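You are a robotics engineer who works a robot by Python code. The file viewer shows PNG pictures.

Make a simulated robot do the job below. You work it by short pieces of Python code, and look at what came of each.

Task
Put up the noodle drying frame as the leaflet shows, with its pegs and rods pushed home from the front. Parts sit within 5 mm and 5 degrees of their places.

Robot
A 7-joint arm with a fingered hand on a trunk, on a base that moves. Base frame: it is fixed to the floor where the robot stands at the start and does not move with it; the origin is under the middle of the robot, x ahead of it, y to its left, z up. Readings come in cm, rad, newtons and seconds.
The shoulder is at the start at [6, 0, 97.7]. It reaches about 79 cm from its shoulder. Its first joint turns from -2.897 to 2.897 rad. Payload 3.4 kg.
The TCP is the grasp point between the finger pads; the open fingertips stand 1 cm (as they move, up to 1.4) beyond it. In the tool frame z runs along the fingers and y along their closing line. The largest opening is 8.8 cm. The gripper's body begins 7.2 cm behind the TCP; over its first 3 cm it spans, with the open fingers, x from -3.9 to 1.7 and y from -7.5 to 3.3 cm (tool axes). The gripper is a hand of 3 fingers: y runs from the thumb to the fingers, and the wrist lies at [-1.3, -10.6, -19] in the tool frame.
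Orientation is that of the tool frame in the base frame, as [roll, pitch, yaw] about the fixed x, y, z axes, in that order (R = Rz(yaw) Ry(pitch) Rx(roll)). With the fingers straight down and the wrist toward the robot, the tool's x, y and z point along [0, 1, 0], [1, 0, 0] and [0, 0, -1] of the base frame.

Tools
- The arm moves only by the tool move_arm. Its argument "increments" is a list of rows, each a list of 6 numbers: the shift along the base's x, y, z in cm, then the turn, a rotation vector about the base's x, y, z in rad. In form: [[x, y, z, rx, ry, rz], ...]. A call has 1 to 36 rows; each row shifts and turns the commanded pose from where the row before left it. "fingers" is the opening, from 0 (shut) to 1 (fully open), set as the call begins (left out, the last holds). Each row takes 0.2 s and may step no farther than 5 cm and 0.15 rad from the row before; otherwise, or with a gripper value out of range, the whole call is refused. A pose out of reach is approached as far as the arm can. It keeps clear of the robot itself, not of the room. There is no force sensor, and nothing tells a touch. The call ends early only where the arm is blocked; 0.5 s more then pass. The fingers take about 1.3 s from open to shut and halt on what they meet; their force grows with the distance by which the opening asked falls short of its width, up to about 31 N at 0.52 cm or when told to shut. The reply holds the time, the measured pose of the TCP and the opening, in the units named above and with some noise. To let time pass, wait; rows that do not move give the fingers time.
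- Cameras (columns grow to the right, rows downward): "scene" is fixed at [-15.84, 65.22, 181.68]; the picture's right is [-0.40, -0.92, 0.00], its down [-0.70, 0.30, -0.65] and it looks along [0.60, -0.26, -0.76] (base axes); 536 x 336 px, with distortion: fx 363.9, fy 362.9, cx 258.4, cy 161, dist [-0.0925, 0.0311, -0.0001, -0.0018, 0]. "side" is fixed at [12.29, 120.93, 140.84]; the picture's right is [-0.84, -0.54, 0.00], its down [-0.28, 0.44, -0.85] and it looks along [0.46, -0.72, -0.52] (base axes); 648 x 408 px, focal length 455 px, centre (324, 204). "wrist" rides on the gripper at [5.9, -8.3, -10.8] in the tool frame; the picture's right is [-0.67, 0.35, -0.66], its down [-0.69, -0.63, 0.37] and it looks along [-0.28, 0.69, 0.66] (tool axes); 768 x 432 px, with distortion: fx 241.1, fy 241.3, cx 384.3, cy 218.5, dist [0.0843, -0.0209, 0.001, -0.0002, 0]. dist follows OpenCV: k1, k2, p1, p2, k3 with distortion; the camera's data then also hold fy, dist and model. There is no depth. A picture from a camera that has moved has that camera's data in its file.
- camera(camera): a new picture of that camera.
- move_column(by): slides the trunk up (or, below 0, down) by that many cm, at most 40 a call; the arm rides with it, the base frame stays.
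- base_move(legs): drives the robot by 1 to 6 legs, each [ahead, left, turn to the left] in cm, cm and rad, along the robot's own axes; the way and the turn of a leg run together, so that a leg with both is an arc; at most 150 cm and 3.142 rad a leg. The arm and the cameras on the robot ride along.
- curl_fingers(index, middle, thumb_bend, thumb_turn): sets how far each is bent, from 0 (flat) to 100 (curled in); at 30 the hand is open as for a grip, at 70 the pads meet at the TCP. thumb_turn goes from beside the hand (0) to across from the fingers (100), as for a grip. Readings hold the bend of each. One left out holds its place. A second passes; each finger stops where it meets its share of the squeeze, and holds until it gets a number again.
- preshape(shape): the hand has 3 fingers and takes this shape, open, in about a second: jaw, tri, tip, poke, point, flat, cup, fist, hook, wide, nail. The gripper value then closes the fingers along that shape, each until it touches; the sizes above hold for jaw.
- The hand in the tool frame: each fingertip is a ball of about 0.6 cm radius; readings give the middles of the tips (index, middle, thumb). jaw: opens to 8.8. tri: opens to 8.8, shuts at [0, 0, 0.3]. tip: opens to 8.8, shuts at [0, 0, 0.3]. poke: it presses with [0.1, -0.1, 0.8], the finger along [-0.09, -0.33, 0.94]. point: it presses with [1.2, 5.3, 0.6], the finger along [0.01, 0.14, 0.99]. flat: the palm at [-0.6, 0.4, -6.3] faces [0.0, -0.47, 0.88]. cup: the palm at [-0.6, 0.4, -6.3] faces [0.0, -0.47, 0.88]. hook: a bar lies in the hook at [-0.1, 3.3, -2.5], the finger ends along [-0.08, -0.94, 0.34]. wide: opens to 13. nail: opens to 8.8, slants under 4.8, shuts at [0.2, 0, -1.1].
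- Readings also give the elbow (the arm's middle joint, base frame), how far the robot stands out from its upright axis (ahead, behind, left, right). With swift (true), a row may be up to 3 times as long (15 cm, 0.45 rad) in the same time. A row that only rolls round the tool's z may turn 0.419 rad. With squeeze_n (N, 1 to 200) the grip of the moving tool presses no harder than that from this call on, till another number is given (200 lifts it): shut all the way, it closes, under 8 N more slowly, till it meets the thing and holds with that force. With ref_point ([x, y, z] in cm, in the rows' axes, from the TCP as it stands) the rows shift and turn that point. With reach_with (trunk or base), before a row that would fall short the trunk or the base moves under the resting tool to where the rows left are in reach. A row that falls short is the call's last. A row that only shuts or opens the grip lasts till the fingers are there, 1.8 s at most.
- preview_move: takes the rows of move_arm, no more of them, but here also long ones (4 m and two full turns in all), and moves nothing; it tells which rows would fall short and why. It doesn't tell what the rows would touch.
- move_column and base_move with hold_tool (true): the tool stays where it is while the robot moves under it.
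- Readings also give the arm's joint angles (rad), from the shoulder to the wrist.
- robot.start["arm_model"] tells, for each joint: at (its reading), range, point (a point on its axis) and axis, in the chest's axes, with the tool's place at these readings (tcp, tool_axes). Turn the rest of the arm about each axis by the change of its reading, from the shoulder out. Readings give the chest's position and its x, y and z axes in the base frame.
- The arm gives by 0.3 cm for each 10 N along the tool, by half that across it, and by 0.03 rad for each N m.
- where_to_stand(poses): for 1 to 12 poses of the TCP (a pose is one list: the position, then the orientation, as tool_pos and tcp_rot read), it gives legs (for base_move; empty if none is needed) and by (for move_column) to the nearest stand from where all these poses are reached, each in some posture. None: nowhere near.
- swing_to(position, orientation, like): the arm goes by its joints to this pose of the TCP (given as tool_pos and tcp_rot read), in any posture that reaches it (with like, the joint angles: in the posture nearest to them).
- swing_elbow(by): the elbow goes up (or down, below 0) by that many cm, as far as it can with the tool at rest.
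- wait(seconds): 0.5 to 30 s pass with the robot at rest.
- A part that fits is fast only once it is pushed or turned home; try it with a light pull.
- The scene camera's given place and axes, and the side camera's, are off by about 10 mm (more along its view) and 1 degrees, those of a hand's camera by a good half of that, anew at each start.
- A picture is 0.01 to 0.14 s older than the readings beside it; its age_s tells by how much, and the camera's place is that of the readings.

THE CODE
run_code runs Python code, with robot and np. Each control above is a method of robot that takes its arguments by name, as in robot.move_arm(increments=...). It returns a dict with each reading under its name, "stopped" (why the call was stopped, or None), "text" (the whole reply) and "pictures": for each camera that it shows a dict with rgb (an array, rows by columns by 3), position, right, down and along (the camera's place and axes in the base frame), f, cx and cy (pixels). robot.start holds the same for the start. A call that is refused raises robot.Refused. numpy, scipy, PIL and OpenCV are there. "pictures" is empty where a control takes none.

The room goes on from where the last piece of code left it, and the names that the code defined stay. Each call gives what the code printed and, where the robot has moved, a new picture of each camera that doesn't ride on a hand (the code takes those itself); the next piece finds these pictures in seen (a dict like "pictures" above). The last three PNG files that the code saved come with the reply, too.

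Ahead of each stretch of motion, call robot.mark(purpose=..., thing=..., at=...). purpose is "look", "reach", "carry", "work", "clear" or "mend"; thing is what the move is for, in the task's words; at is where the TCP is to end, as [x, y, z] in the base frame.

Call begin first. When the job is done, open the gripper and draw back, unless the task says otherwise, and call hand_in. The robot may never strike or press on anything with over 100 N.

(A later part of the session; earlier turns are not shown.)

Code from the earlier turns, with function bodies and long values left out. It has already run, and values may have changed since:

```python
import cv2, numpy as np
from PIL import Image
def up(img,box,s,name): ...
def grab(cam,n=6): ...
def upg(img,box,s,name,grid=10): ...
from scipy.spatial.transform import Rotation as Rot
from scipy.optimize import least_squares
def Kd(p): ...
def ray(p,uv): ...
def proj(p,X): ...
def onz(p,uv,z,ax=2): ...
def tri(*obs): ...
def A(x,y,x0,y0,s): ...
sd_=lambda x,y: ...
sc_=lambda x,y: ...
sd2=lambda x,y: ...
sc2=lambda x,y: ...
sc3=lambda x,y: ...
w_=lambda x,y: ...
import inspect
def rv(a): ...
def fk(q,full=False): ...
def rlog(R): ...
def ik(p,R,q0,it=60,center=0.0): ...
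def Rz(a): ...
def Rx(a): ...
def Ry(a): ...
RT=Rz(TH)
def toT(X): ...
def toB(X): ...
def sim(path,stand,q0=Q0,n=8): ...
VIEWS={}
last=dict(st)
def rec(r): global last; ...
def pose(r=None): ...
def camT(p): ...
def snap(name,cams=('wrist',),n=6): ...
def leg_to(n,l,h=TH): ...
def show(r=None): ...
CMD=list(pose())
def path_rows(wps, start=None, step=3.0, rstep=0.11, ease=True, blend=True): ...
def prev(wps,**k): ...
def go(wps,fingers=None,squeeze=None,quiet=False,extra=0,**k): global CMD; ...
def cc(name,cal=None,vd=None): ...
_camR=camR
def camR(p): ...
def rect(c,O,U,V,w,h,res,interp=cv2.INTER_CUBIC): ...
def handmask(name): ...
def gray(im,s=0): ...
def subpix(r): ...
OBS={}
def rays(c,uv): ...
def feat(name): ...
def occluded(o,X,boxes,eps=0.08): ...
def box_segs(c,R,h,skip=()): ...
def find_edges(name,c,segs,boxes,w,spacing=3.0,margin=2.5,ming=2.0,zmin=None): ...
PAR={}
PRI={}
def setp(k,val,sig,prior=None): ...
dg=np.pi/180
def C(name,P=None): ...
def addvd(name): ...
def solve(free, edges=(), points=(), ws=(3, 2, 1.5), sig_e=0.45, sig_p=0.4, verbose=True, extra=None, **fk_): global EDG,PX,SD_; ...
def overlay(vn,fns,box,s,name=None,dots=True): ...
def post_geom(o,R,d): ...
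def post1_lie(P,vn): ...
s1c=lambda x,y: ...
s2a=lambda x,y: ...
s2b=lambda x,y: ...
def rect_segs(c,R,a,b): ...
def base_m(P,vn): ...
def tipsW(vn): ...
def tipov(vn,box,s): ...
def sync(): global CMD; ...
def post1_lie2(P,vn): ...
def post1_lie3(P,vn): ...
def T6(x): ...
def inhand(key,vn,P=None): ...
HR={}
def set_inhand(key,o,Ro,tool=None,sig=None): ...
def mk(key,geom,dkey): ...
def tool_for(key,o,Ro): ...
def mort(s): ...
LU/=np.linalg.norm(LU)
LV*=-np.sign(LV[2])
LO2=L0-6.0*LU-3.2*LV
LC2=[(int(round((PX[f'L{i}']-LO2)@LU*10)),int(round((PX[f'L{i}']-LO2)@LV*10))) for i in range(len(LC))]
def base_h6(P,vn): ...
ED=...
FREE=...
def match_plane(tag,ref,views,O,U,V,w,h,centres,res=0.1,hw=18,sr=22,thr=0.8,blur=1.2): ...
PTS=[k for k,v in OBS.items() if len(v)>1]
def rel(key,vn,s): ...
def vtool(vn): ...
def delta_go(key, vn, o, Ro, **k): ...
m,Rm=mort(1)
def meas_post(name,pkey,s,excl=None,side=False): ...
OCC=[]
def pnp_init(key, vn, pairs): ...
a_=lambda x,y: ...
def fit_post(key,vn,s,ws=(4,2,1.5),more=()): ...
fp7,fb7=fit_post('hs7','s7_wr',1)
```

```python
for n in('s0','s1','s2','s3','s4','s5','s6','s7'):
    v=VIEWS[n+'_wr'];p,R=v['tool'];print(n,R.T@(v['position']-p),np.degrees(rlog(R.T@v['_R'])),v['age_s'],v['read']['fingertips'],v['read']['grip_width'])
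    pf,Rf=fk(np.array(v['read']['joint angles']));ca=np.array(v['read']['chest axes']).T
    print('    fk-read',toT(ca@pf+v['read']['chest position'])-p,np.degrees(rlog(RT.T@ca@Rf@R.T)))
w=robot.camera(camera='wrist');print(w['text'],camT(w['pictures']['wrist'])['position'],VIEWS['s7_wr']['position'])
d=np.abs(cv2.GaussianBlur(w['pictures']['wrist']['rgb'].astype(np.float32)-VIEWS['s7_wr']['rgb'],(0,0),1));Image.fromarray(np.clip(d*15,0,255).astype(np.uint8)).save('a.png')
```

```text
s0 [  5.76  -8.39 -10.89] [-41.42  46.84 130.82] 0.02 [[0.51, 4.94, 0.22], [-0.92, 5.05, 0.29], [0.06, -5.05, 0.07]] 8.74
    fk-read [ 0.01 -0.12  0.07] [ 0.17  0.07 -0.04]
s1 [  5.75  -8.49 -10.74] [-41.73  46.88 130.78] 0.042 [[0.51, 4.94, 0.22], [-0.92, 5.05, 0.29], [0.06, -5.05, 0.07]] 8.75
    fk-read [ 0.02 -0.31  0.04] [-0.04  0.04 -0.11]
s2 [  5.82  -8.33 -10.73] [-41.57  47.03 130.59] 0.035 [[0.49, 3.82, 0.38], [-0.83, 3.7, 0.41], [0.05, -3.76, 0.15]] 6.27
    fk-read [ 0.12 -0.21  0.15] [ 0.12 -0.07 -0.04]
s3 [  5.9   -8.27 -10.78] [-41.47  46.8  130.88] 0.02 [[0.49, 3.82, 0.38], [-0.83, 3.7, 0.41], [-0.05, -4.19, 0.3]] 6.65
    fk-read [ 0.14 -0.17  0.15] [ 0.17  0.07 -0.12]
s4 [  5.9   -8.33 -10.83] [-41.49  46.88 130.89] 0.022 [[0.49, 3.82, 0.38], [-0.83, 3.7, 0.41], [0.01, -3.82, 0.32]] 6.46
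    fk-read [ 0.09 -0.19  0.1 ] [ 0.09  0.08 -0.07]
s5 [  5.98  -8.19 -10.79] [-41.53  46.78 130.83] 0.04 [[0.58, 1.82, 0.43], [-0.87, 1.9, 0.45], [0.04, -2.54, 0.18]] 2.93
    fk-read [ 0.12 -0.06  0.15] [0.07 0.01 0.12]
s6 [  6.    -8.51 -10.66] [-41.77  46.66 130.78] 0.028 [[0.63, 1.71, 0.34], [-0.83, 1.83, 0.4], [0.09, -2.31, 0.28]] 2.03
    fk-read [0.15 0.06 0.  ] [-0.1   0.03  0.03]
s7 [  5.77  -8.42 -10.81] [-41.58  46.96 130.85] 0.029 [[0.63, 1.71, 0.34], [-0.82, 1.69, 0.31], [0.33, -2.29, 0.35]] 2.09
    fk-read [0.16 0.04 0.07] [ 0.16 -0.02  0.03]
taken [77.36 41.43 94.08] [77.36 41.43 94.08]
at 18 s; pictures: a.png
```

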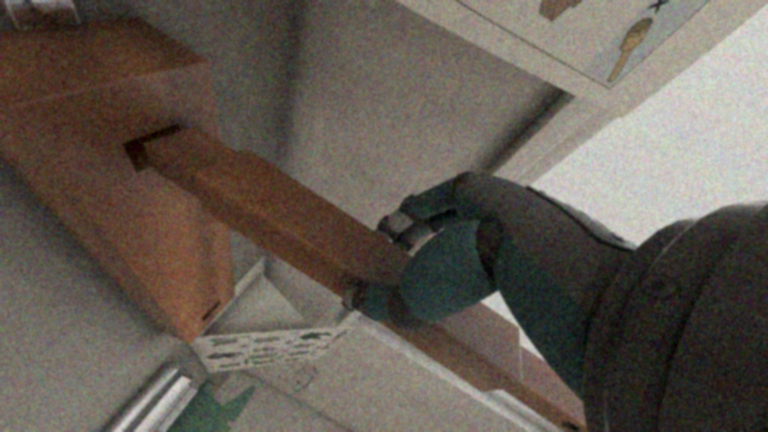

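```python
wn=[n for n in VIEWS if n.endswith('_wr')]
EXT_t=np.array([5.9,-8.3,-10.8]);EXT_R=Rot.from_matrix([VIEWS[n]['tool'][1].T@VIEWS[n]['_R'] for n in wn]).mean().as_matrix()
EXT_t=np.mean([VIEWS[n]['tool'][1].T@(VIEWS[n]['position']-VIEWS[n]['tool'][0]) for n in wn],0)*.5+EXT_t*.5
def fuse(v):
    if 'tool_read' in v: return
    v['tool_read']=v['tool'];p,R=v['tool'];Rc=_camR(v)@EXT_R.T;pc=v['position']-Rc@EXT_t
    v['tool_cam']=(pc,Rc)
    Ra=rv(rlog(Rc@R.T)*.5)@R;pa=(p+pc)/2
    v['tool']=(pa,Ra);v['position']=pa+Ra@EXT_t;v['_R']=Ra@EXT_R;v['right'],v['down'],v['along']=v['_R'].T
for n in wn: fuse(VIEWS[n])
_snap=snap
def snap(name,cams=('wrist',),n=8):
    v=_snap(name,cams,n)
    if 'wrist' in cams: fuse(VIEWS[name+'_wr']);addvd(name+'_wr')
    return v
def addvd(name): 
    if 'vd_'+name not in PAR: setp('vd_'+name,np.zeros(6),np.array([.05,.05,.05,.001,.001,.001]))
for n in wn: PRI['vd_'+n]=(np.zeros(6),np.array([.05,.05,.05,.001,.001,.001]))
VIEWS['s7_si']['excl']=[[(226,132),(470,115),(470,182),(320,168),(276,180),(276,202),(262,202),(260,181),(226,170)]]
ED2=ED+[('s7_wr',fp7),('s7_wr',fb7),('s7_si',fp7)]
FREE2=FREE+['hs7','vd_s7_wr']
solve(FREE2,edges=ED2,points=PTS,ws=(3,1.5),verbose=2)
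rel('hs7','s7_wr',1)
for n in wn:
    v=VIEWS[n];p,R=vtool(n);print(n,'read',v['tool_read'][0]-p,'cam',v['tool_cam'][0]-p)
```

```text
s0_wr:post1_lie n130 0.18; s1_wr:post1_lie n53 0.16; s2_wr:post1_lie n163 0.16; s0_si:post1_lie n102 0.25; s0_sc:post1_lie n76 0.18; s0_wr:base_m n39 0.14; s0_si:base_m n83 0.16; s0_sc:base_m n56 0.12; s3_wr:base_m n50 0.24; s4_wr:base_m n53 0.32; s6_wr:base_h6 n139 0.16; s6_wr:h6 n94 0.34; s6_si:h6 n55 0.18; s6_sc:h6 n44 0.17; s4_wr:post1_lie3 n144 0.19; s4_si:post1_lie3 n60 0.19; s7_wr:fp n159 0.26; s7_wr:fb n141 0.22; s7_si:fp n51 0.25; s0_si:pts n100 0.05; s0_sc:pts n100 0.08; s0_wr:pts n34 0.11; s1_wr:pts n58 0.07; s2_wr:pts n54 0.07; s3_wr:pts n26 0.05; s4_wr:pts n28 0.13; s5_wr:pts n30 0.08
wrist [ 0.39 -0.31 -0.24 -0.07  0.11  0.46] +- [0.08 0.11 0.12 0.05 0.04 0.04]
scene [ 0.26  0.53 -1.47  0.8   0.68 -0.11] +- [0.23 0.34 0.17 0.13 0.11 0.07]
side [-0.01  0.2   1.35 -0.09  0.19 -0.31] +- [0.18 0.1  0.09 0.05 0.05 0.05]
ztab [78.] +- [0.04]
p1lie [56.18 66.71  0.04] +- [0.17 0.04 0.  ]
p1lie3 [54.66 67.86  0.08] +- [0.17 0.04 0.  ]
d_post [ 3.36  3.02 19.97  2.82  1.97  3.19  2.17  1.76  6.18] +- [0.01 0.01 0.03 0.01 0.01 0.01 0.01 0.01 0.02]
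base [85.74 13.73  0.  ] +- [0.18 0.09 0.  ]
d_base [ 7.99 38.02  3.96 15.02  2.9   2.07] +- [0.02 0.09 0.01 0.04 0.01 0.01]
h6 [ 9.68 -0.08  3.93 -0.72  0.96 -0.24] +- [0.04 0.17 0.05 0.21 0.11 0.1 ]
vd_s0_wr [-0.    0.01 -0.01  0.03  0.02  0.  ] +- [0.04 0.04 0.04 0.04 0.04 0.04]
vd_s1_wr [-0.06 -0.01 -0.01  0.01 -0.   -0.1 ] +- [0.03 0.04 0.04 0.05 0.04 0.04]
vd_s2_wr [ 0.04 -0.01  0.03  0.01 -0.03  0.05] +- [0.02 0.03 0.03 0.04 0.04 0.04]
vd_s3_wr [ 0.04 -0.05  0.   -0.01  0.   -0.03] +- [0.03 0.03 0.03 0.04 0.05 0.05]
vd_s4_wr [ 0.02  0.03 -0.03  0.04  0.03  0.01] +- [0.02 0.03 0.03 0.04 0.04 0.04]
vd_s5_wr [-0.01  0.03  0.02  0.01 -0.01  0.02] +- [0.03 0.03 0.03 0.05 0.05 0.05]
vd_s6_wr [-0.    0.05  0.07 -0.04  0.01  0.04] +- [0.03 0.03 0.03 0.04 0.05 0.04]
hs7 [ 9.73  0.45  3.9  -0.29  0.17  2.65] +- [0.04 0.17 0.05 0.15 0.1  0.08]
vd_s7_wr [-0.03 -0.03 -0.02 -0.03  0.02 -0.  ] +- [0.03 0.03 0.03 0.04 0.05 0.04]
tip-mortise [ 0.57 -0.01  0.46] tilt deg [-0.07 -2.9  -0.81]
s0_wr read [ 0.04  0.03 -0.04] cam [-0.04 -0.05  0.05]
s1_wr read [0.13 0.09 0.02] cam [-0.01 -0.07 -0.01]
s2_wr read [-0.06  0.03 -0.01] cam [-0.01  0.   -0.05]
s3_wr read [-0.06  0.03  0.01] cam [-0.02  0.07 -0.01]
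s4_wr read [-0.02 -0.04  0.01] cam [-0.03 -0.02  0.05]
s5_wr read [-0.06 -0.09 -0.03] cam [ 0.07  0.02 -0.01]
s6_wr read [ 0.11 -0.   -0.01] cam [-0.1  -0.09 -0.12]
s7_wr read [ 0.07  0.03 -0.03] cam [-0.    0.03  0.08]
at 18 s; pictures: none, as the robot has not moved
```

```python
m,Rm=mort(1)
delta_go('hs7','s7_wr',m+[0,0,3.2+0.35],Rm,step=0.4,rstep=0.015)
def meas_post(name,pkey,s,ws=(5,2.5,1.5)):
    snap(name,('wrist','side'));vn=name+'_wr';key='h'+name
    x=PAR[pkey];HR[key]=rv(x[3:])@HR[pkey];setp(key,np.r_[x[:3],0,0,0],np.array([.3,.3,.3,.04,.04,.04]))
    print(last['fingertips'])
    fit_post(key,vn,s,ws)
    return key,vn
key,vn=meas_post('s8','hs7',1)
```

```text
stopped None t 19.4 T pos [85.89 29.24 95.95] rv vs RD [-70.88   1.76   2.34] grip 2.09 q [-0.641, 1.141, -0.476, 0.649, -0.878, 1.223, 0.234] base [19.89 19.97] 0.236 chest z 97.69
   meas-cmd [ 0.16  0.02 -0.11] [ 0.02  0.06 -0.09]
[[0.56, 1.75, 0.3], [-0.82, 1.69, 0.31], [0.14, -2.3, 0.27]]
s8_wr:fp n157 0.22; s8_wr:fb n144 0.19
hs8 [ 9.61  0.73  3.96 -0.1  -0.4   1.65] +- [0.01 0.01 0.02 0.14 0.09 0.07]
vd_s8_wr [-0.07 -0.04  0.05 -0.04  0.03  0.05] +- [0.01 0.01 0.01 0.02 0.05 0.02]
tip-mortise [ 0.37 -0.18  0.42] tilt deg [-0.43 -1.63 -0.16]
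at 19 s; pictures: scene, side, a.png
```

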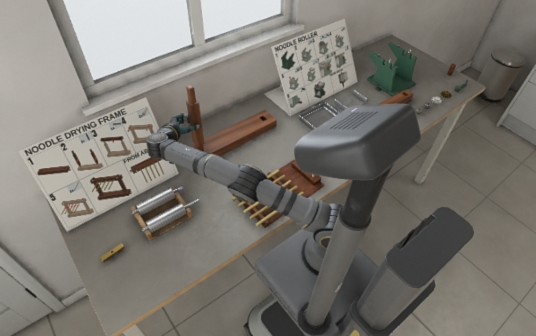

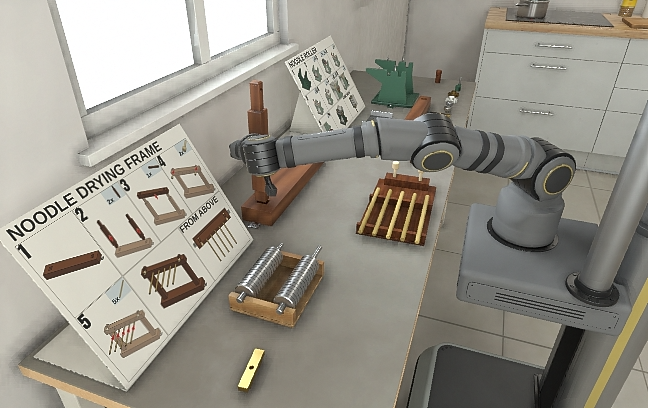

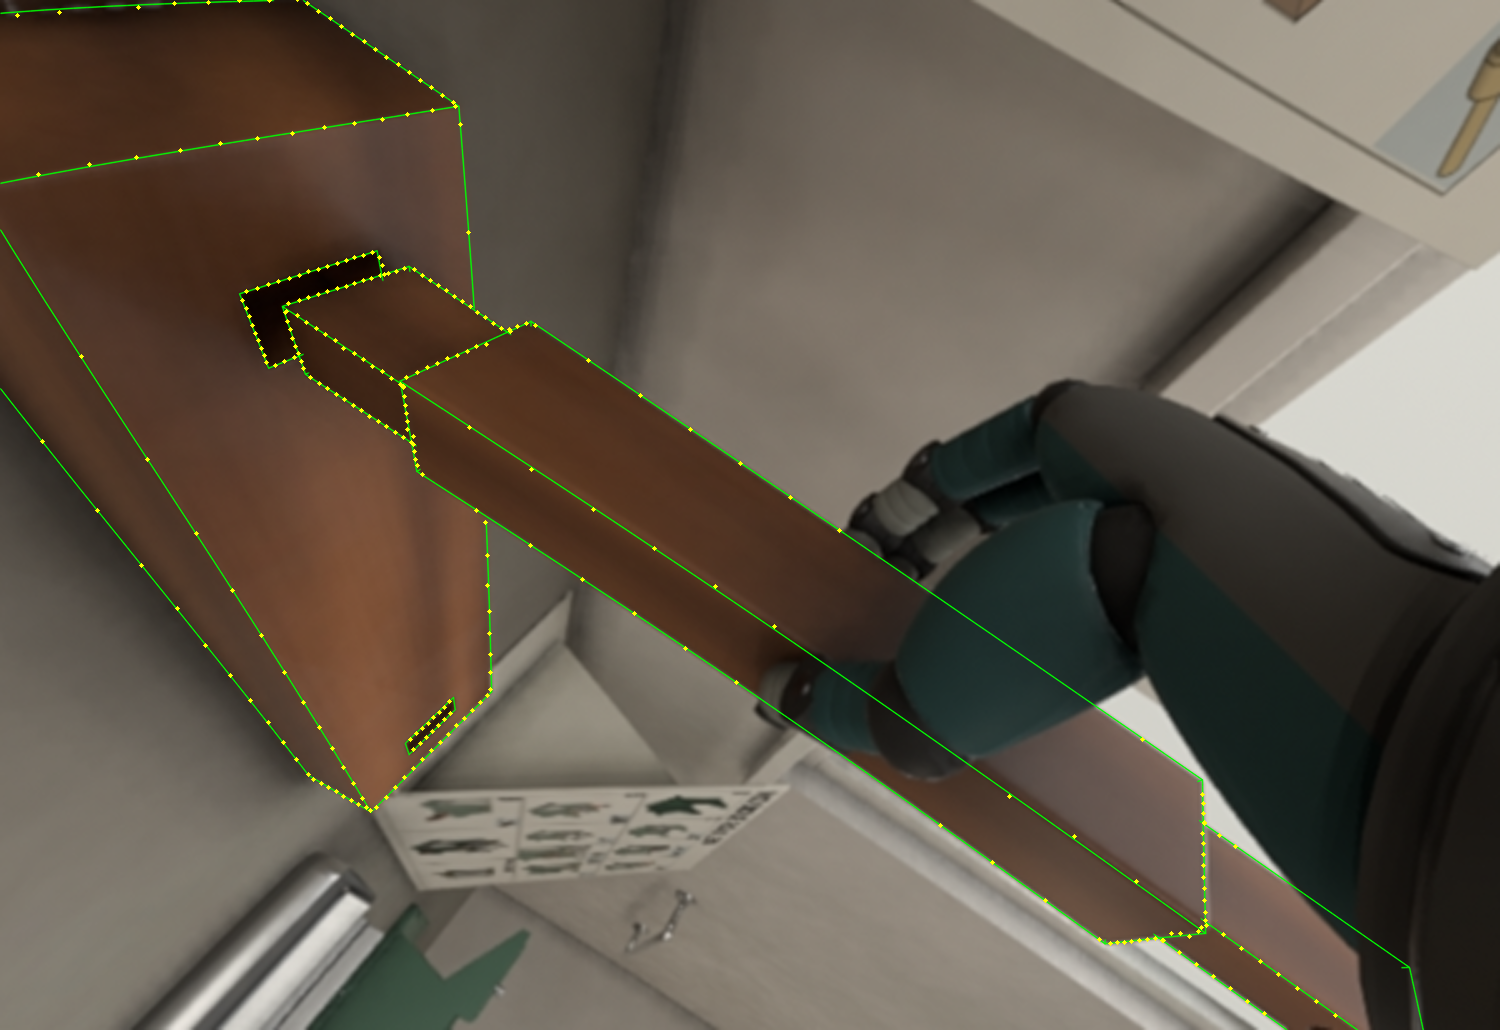

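```python
rec(robot.wait(seconds=1.0));show()
key,vn=meas_post('s9','hs8',1)
def crop(n,box,s,gain=1.6):
    x0,y0,x1,y1=box;return cv2.resize(np.clip(VIEWS[n]['rgb'][y0:y1,x0:x1]*gain,0,255).astype(np.uint8),None,fx=s,fy=s,interpolation=cv2.INTER_CUBIC)
Image.fromarray(np.vstack([np.hstack([crop(n,(335,185,455,335),4,2.2) for n in('s6_wr','s7_wr','s8_wr')]),np.hstack([crop(n,(110,85,230,205),4,2.2) for n in('s6_wr','s7_wr','s8_wr')])])).save('b.png')
```

```text
stopped None t 20.4 T pos [85.89 29.25 95.96] rv vs RD [-70.95   1.81   2.39] grip 2.09 q [-0.641, 1.141, -0.476, 0.649, -0.878, 1.225, 0.234] base [19.89 19.97] 0.236 chest z 97.69
[[0.56, 1.75, 0.3], [-0.82, 1.69, 0.31], [0.05, -2.09, 0.26]]
s9_wr:fp n95 0.77; s9_wr:fb n143 0.21
hs9 [ 9.51  0.39  3.95  2.47  0.24 -0.66] +- [0.01 0.01 0.02 0.21 0.12 0.1 ]
vd_s9_wr [-0.06 -0.04  0.04 -0.02  0.03  0.04] +- [0.01 0.01 0.01 0.02 0.05 0.02]
tip-mortise [-0.04 -0.21  0.54] tilt deg [-0.36 -0.17 -2.28]
at 20 s; pictures: scene, side, a.png, b.png
```

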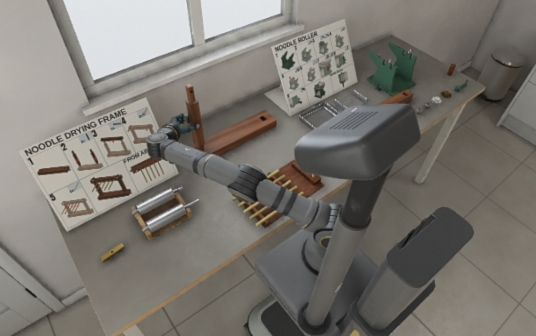

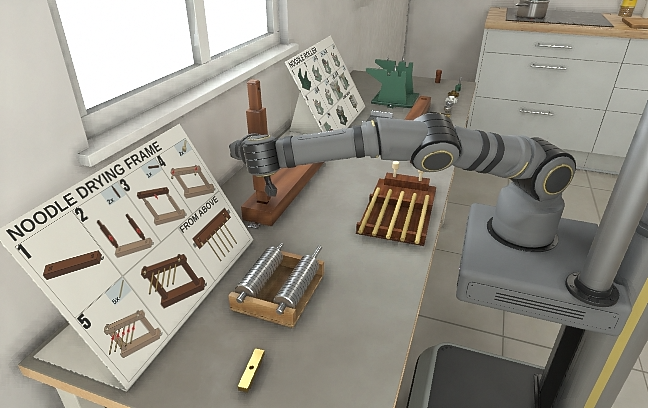

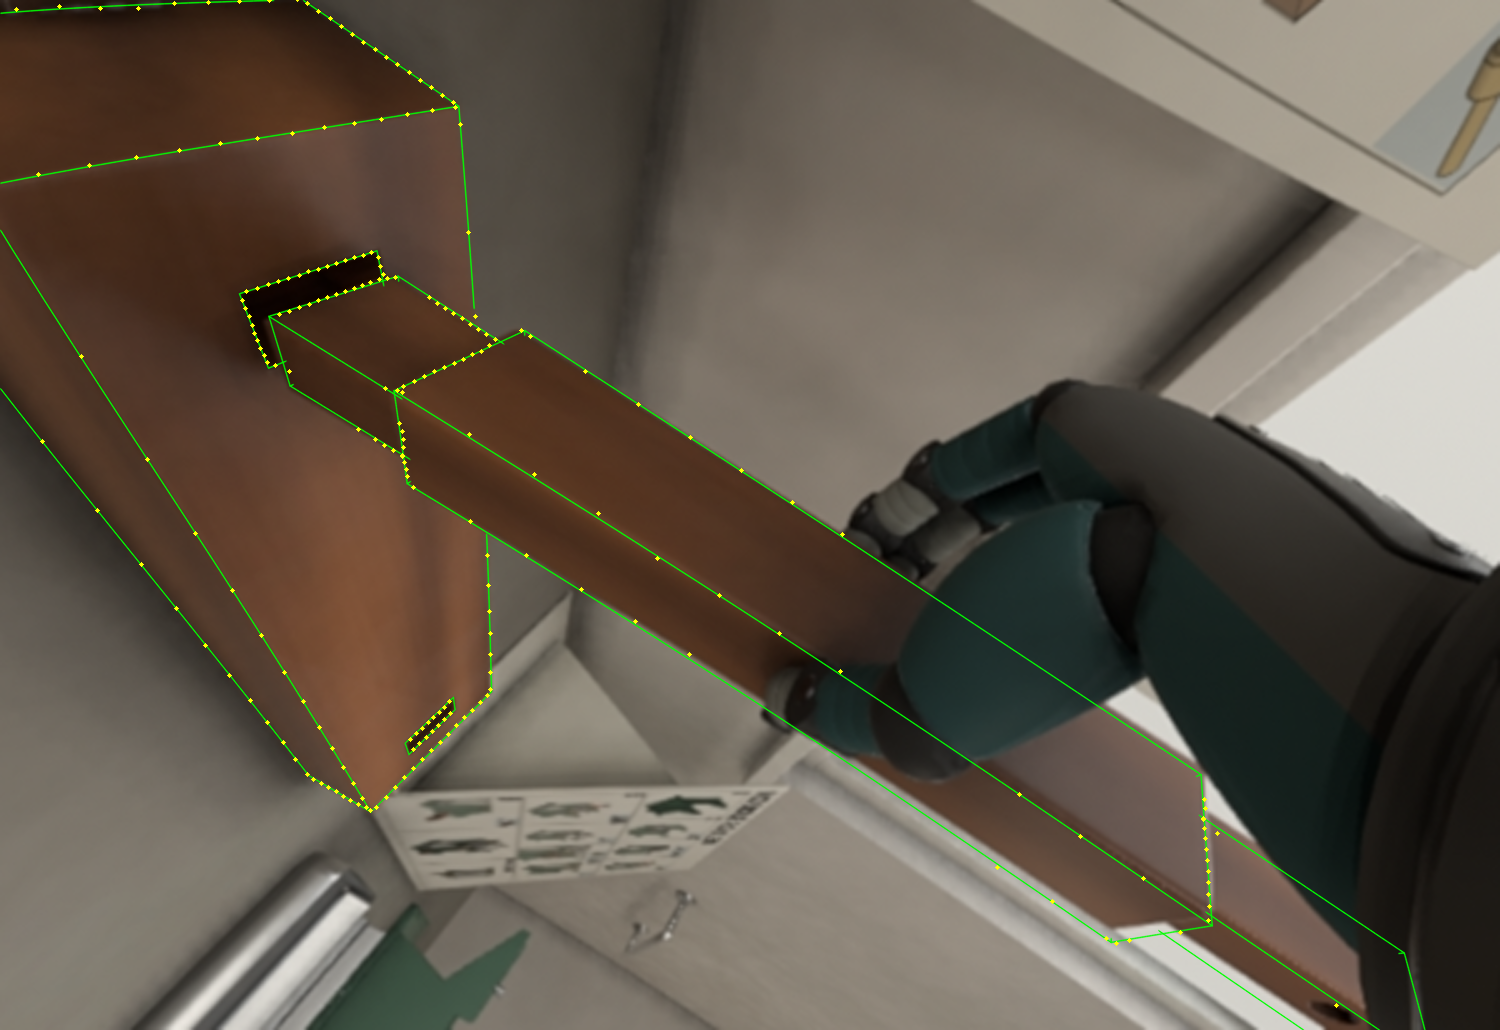

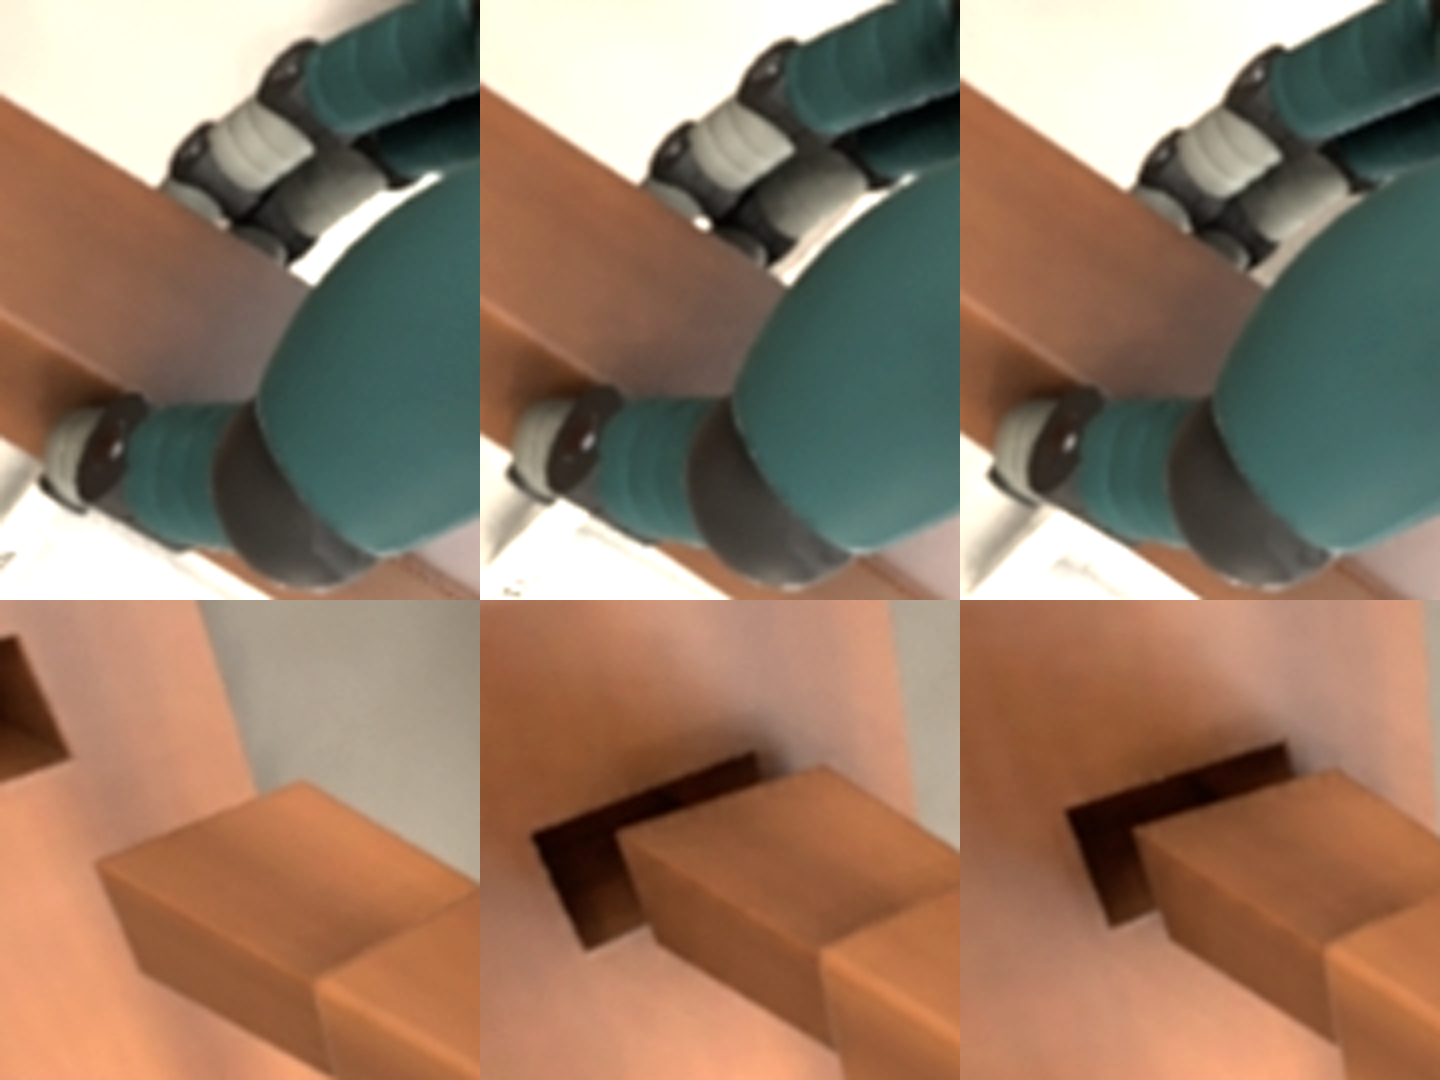

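```python
Image.fromarray(np.hstack([crop('s9_wr',(110,85,230,235),6,2.2),crop('s9_wr',(460,290,590,432),6,1.5)[:900] if 0 else crop('s9_wr',(470,282,590,432),6,1.5)])).save('b.png')
PAR['hs9']=np.array([9.6,0.1,3.95,0,0,np.radians(-3.3)]);PRI['hs9']=(PAR['hs9'].copy(),PRI['hs9'][1])
fit_post('hs9','s9_wr',1,ws=(6,4,2.5,1.5));
```

```text
s9_wr:fp n157 0.24; s9_wr:fb n143 0.22
hs9 [ 9.54  0.35  3.97 -0.08 -0.08 -2.31] +- [0.01 0.01 0.02 0.14 0.09 0.07]
vd_s9_wr [-0.06 -0.04  0.04 -0.02  0.03  0.04] +- [0.01 0.01 0.01 0.02 0.05 0.02]
tip-mortise [-0.12 -0.22  0.51] tilt deg [-0.51  0.55  0.68]
at 20 s; pictures: b.png, a.png
```

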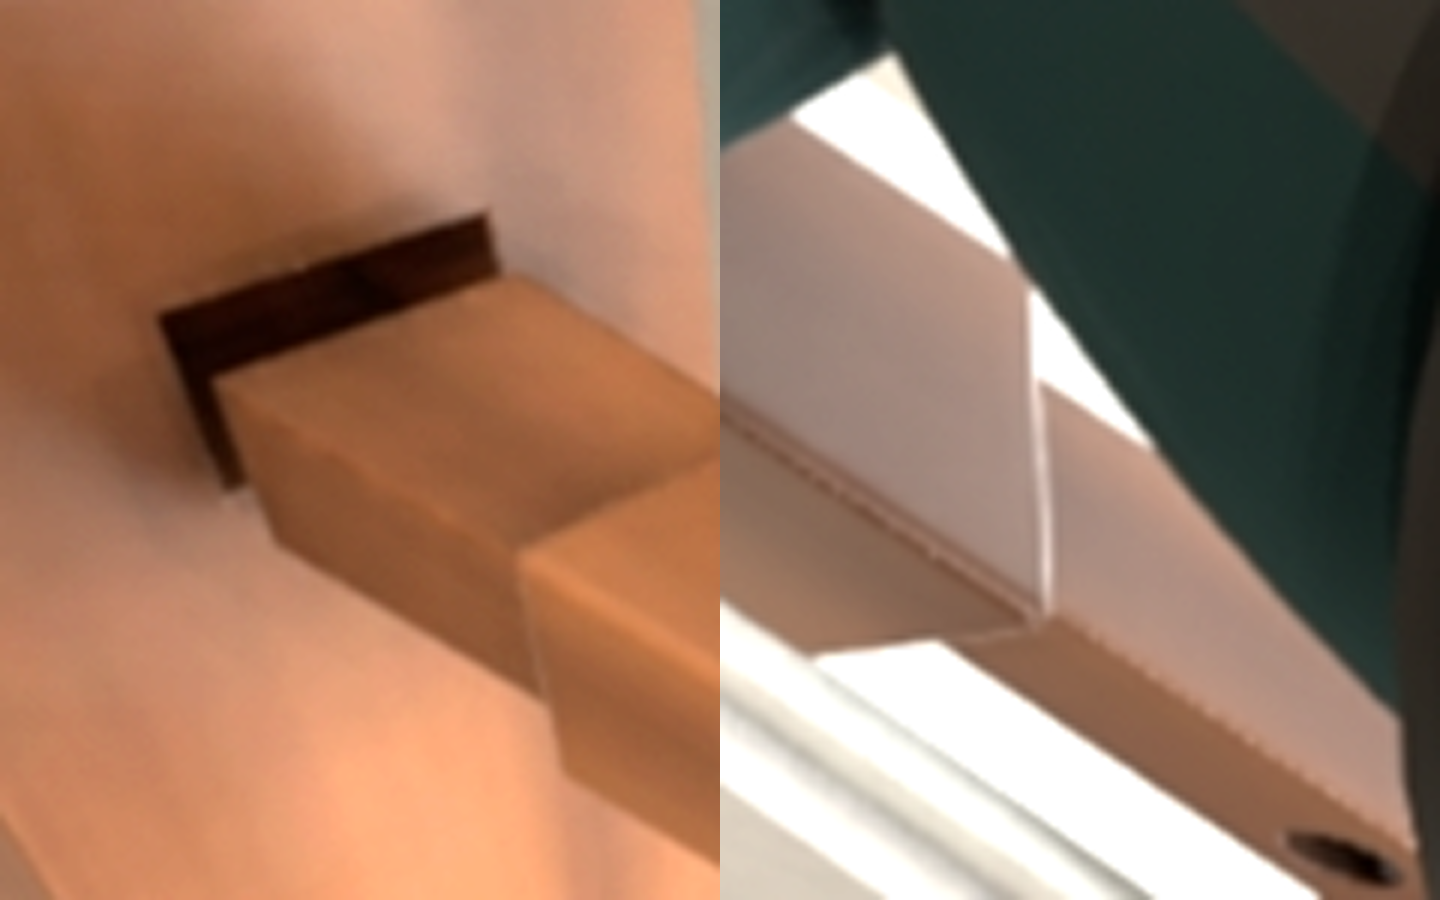

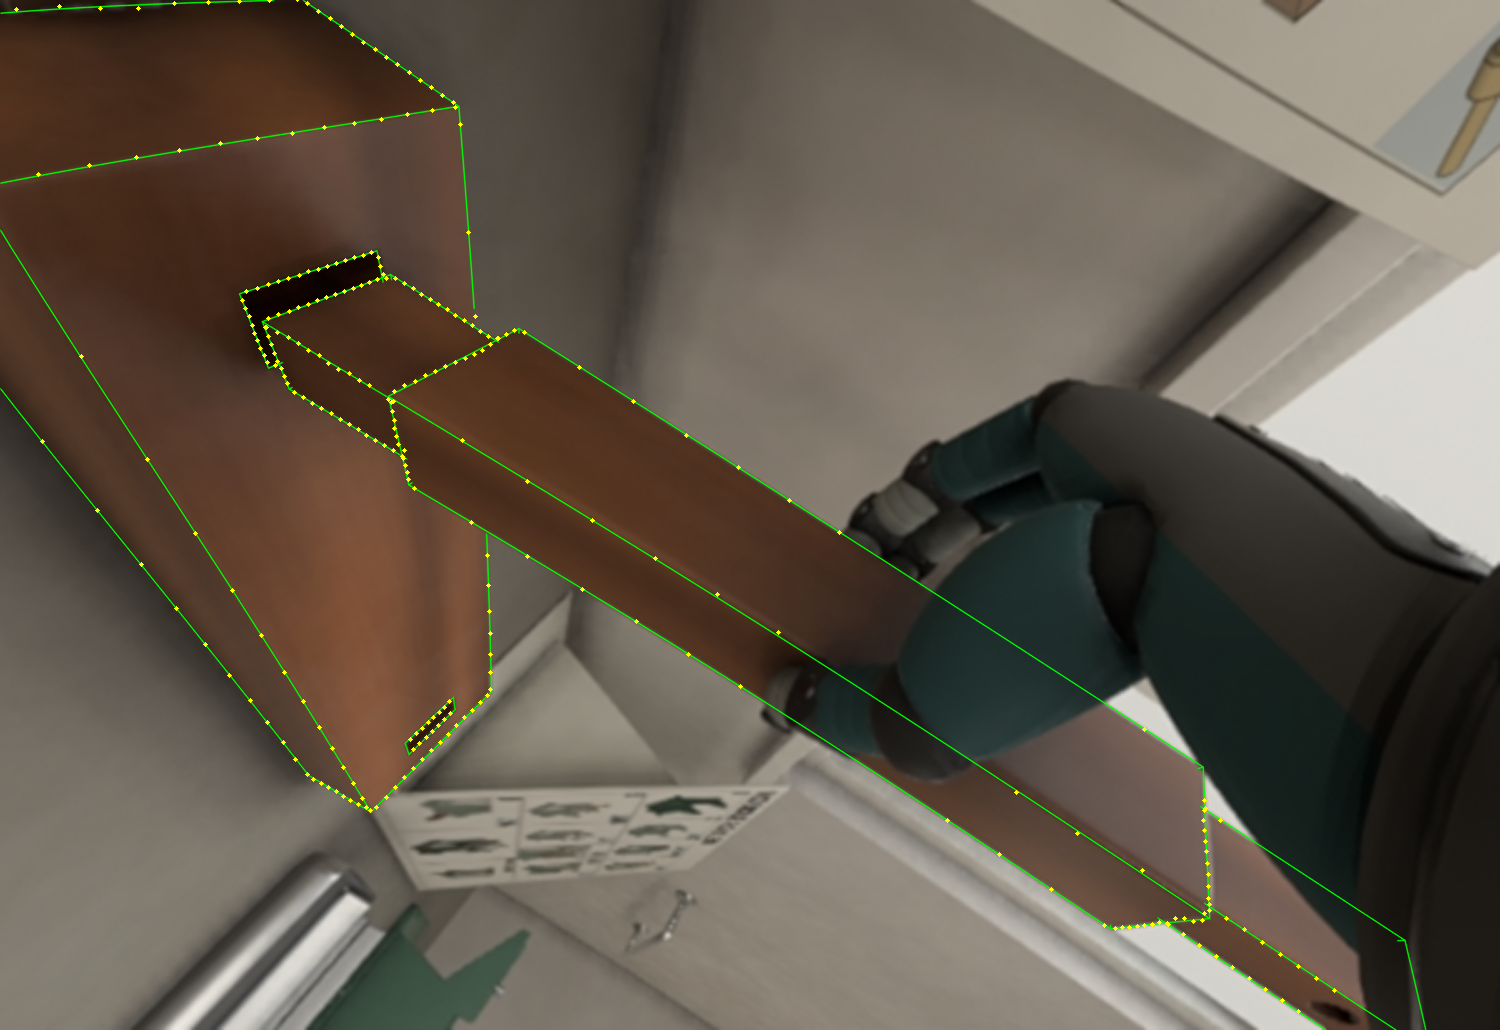

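```python
def delta_pose(key,vn,o,Ro):
    p1,R1=tool_for(key,o,Ro);p0,R0_=vtool(vn)
    return (CMD[0]+p1-p0,R1@R0_.T@CMD[1])
def rows_go(wps,**k):
    # one row per waypoint
    global CMD
    rows=[];pp,RR=CMD
    for p,R in wps:
        R=RR if R is None else R
        rows.append(np.r_[toB(np.array(p)-pp),toB(rlog(R@RR.T))].tolist());pp,RR=np.array(p,float),R
    r=rec(robot.move_arm(increments=rows,**k))
    if r['stopped'] or 'short' in r['text']: print(r['text']);sync()
    else: CMD=[pp,RR]
    show();p,R=pose();print('   meas-cmd',p-CMD[0],np.degrees(rlog(R@CMD[1].T)))
rows_go([delta_pose('hs9','s9_wr',m+[0,0,3.2+h],Rm) for h in(0.35,0.15,-0.1,-0.3)])
key,vn=meas_post('s10','hs9',1,ws=(7,4,2.5,1.5))
```

```text
stopped None t 21.7 T pos [85.79 29.22 95.19] rv vs RD [-70.35   1.63   1.61] grip 2.09 q [-0.639, 1.159, -0.476, 0.639, -0.873, 1.23, 0.255] base [19.89 19.97] 0.236 chest z 97.69
   meas-cmd [ 0.06 -0.11 -0.07] [0.03 0.12 0.09]
[[0.56, 1.75, 0.3], [-0.82, 1.69, 0.31], [0.05, -2.09, 0.26]]
s10_wr:fp n133 0.26; s10_wr:fb n136 0.27
hs10 [ 9.58  0.37  3.88 -0.02  0.54  0.08] +- [0.01 0.02 0.03 0.15 0.15 0.09]
vd_s10_wr [-0.05  0.01  0.03 -0.08  0.06 -0.04] +- [0.01 0.01 0.01 0.02 0.05 0.02]
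tip-mortise [-0.02  0.02 -0.26] tilt deg [0.55 0.06 0.01]
at 22 s; pictures: scene, side, a.png
```

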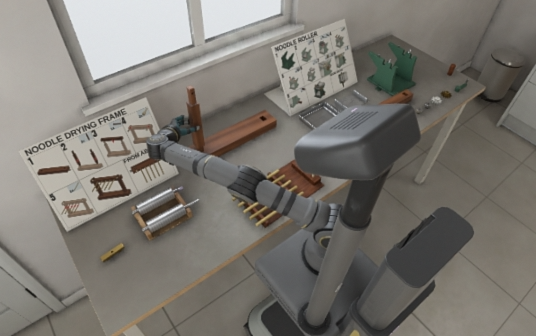

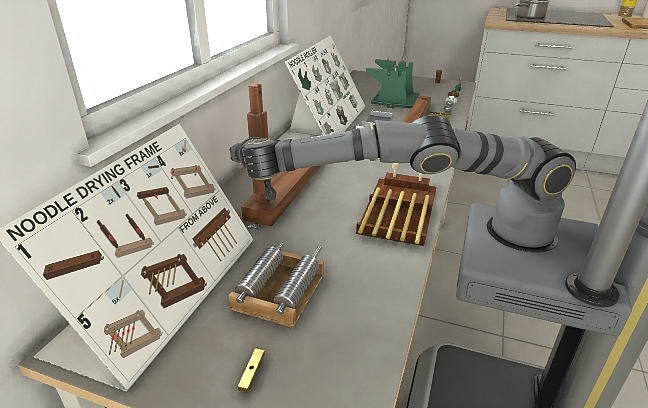

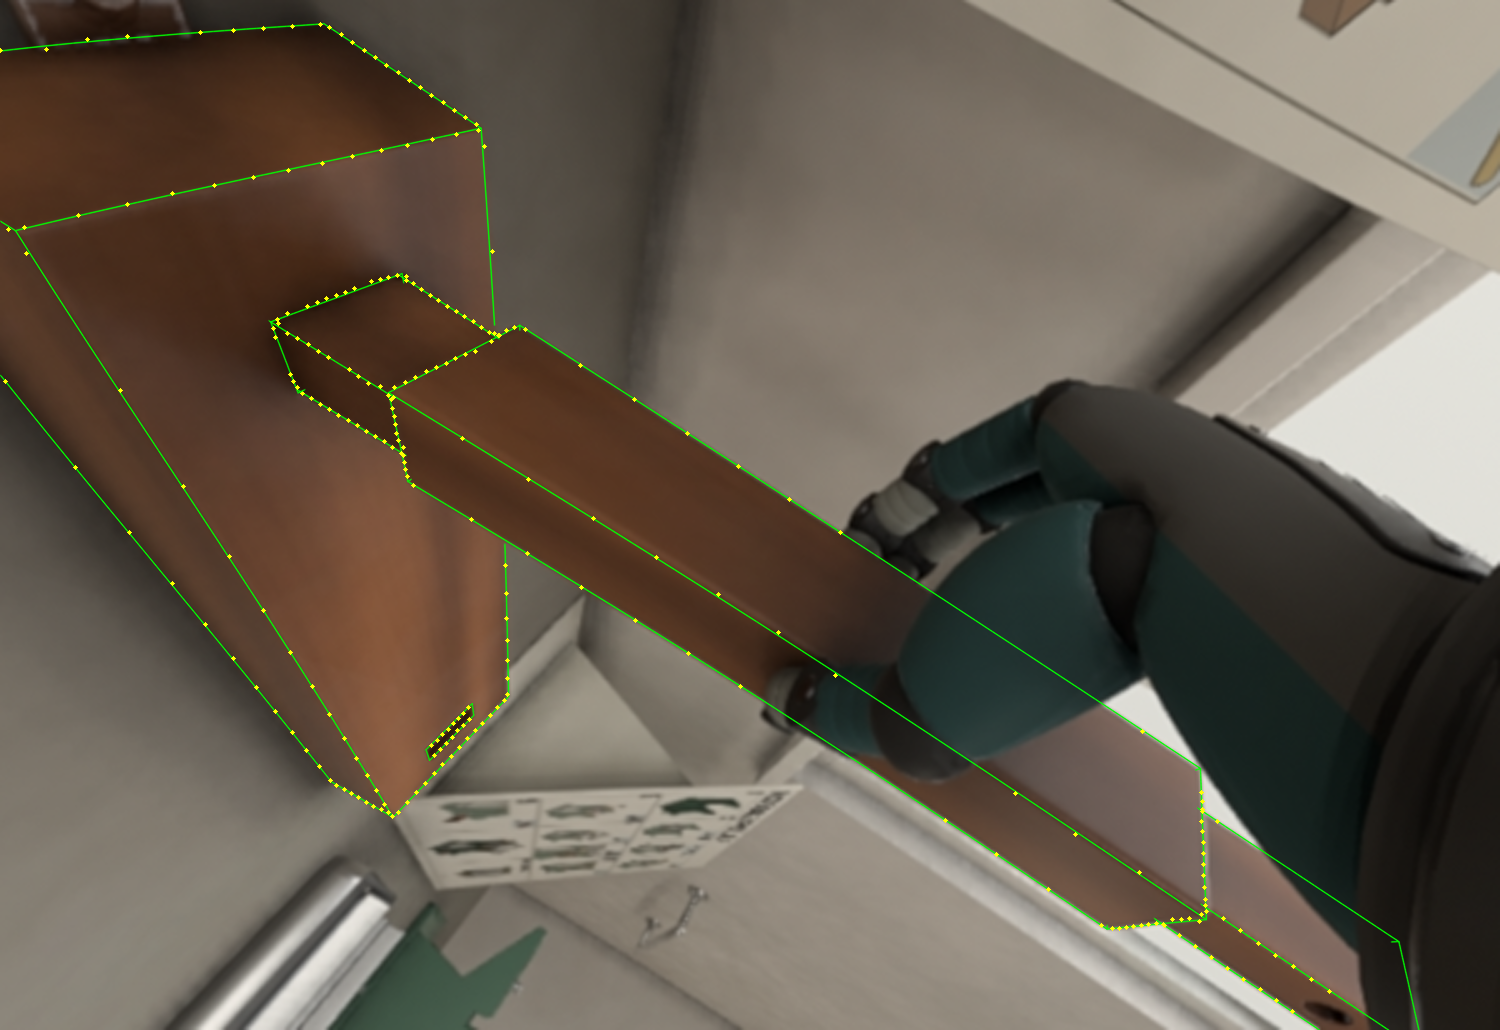

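```python
robot.mark(purpose='work',thing='left post',at=toB(CMD[0]-[0,0,3.05]).tolist())
go([(CMD[0]+[0,0.06,-3.05],None)],step=0.5)
key,vn=meas_post('s11','hs10',1,ws=(7,4,2.5,1.5))
```

```text
stopped None t 23.7 T pos [85.74 29.35 92.28] rv vs RD [-70.46   1.61   1.5 ] grip 2.1 q [-0.649, 1.201, -0.483, 0.665, -0.88, 1.208, 0.321] base [19.89 19.97] 0.236 chest z 97.7
   meas-cmd [ 0.01 -0.04  0.07] [-0.07  0.05  0.02]
[[0.56, 1.75, 0.3], [-0.85, 1.68, 0.26], [0.01, -2.17, 0.2]]
s11_wr:fp n95 0.25; s11_wr:fb n129 0.21
hs11 [ 9.46  0.38  4.    0.54 -0.56  0.07] +- [0.01 0.03 0.05 0.18 0.25 0.14]
vd_s11_wr [ 0.02 -0.02 -0.   -0.06  0.01 -0.05] +- [0.01 0.01 0.01 0.02 0.05 0.02]
tip-mortise [ 0.05 -0.04 -3.1 ] tilt deg [-0.13 -0.08 -0.53]
at 24 s; pictures: scene, side, a.png
```

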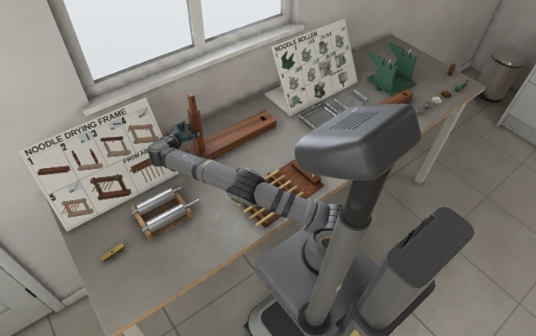

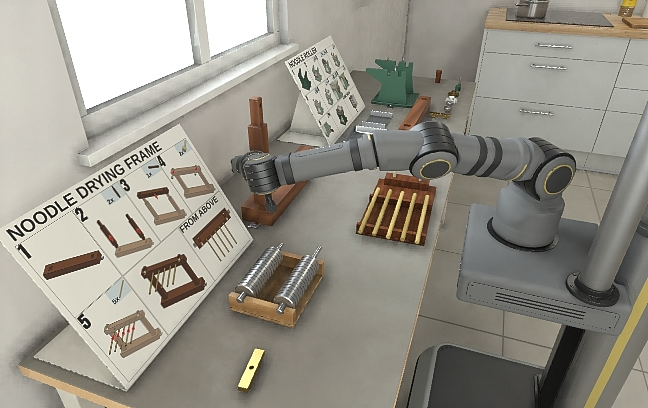

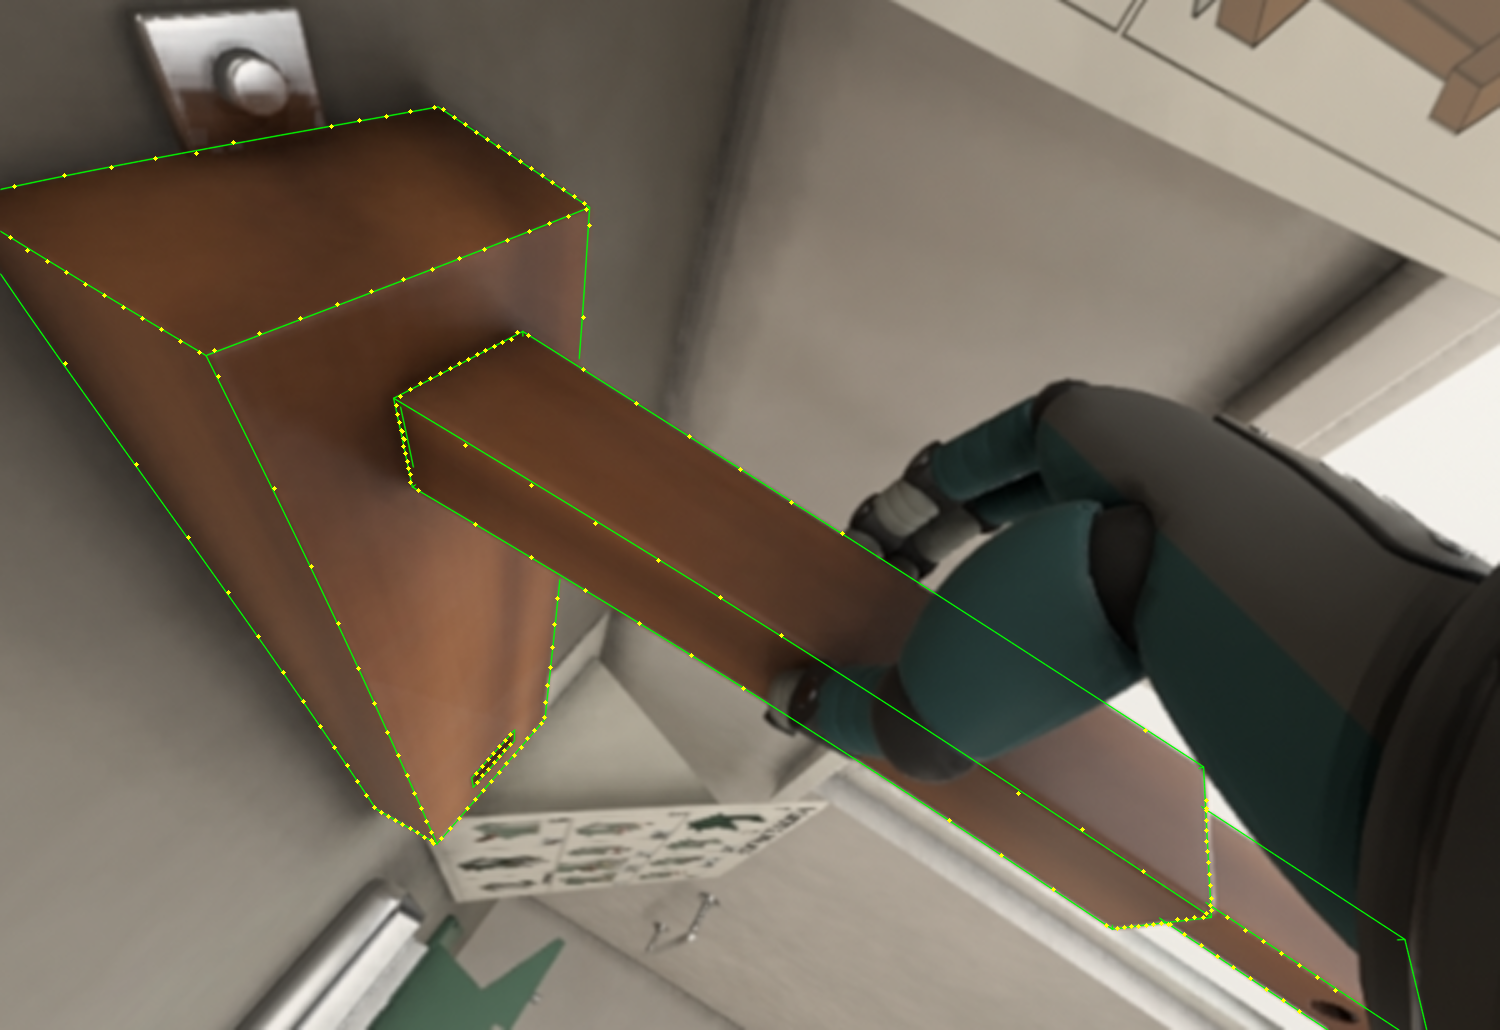

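```python
go([(CMD[0]+[0,0,-0.5],None)],step=0.2)
key,vn=meas_post('s12','hs11',1,ws=(5,2.5,1.5))
Image.fromarray(np.hstack([crop(n,(170,130,270,230),7,2.2) for n in('s11_wr','s12_wr')])).save('b.png')
```

```text
stopped None t 24.7 T pos [85.73 29.42 92.13] rv vs RD [-70.66   1.25   1.31] grip 2.1 q [-0.649, 1.21, -0.485, 0.661, -0.883, 1.208, 0.328] base [19.89 19.97] 0.236 chest z 97.66
   meas-cmd [-0.01  0.03  0.42] [-0.27 -0.33  0.08]
[[0.48, 1.65, 0.19], [-0.85, 1.68, 0.26], [-0.22, -2.18, 0.22]]
s12_wr:fp n95 0.26; s12_wr:fb n128 0.22
hs12 [ 9.33  0.32  3.97 -0.31  0.08 -0.48] +- [0.01 0.03 0.06 0.19 0.25 0.14]
vd_s12_wr [ 0.05 -0.08 -0.    0.    0.   -0.07] +- [0.01 0.01 0.01 0.02 0.05 0.02]
tip-mortise [ 0.06 -0.06 -3.1 ] tilt deg [-0.18 -0.07 -0.08]
at 25 s; pictures: scene, side, a.png, b.png
```

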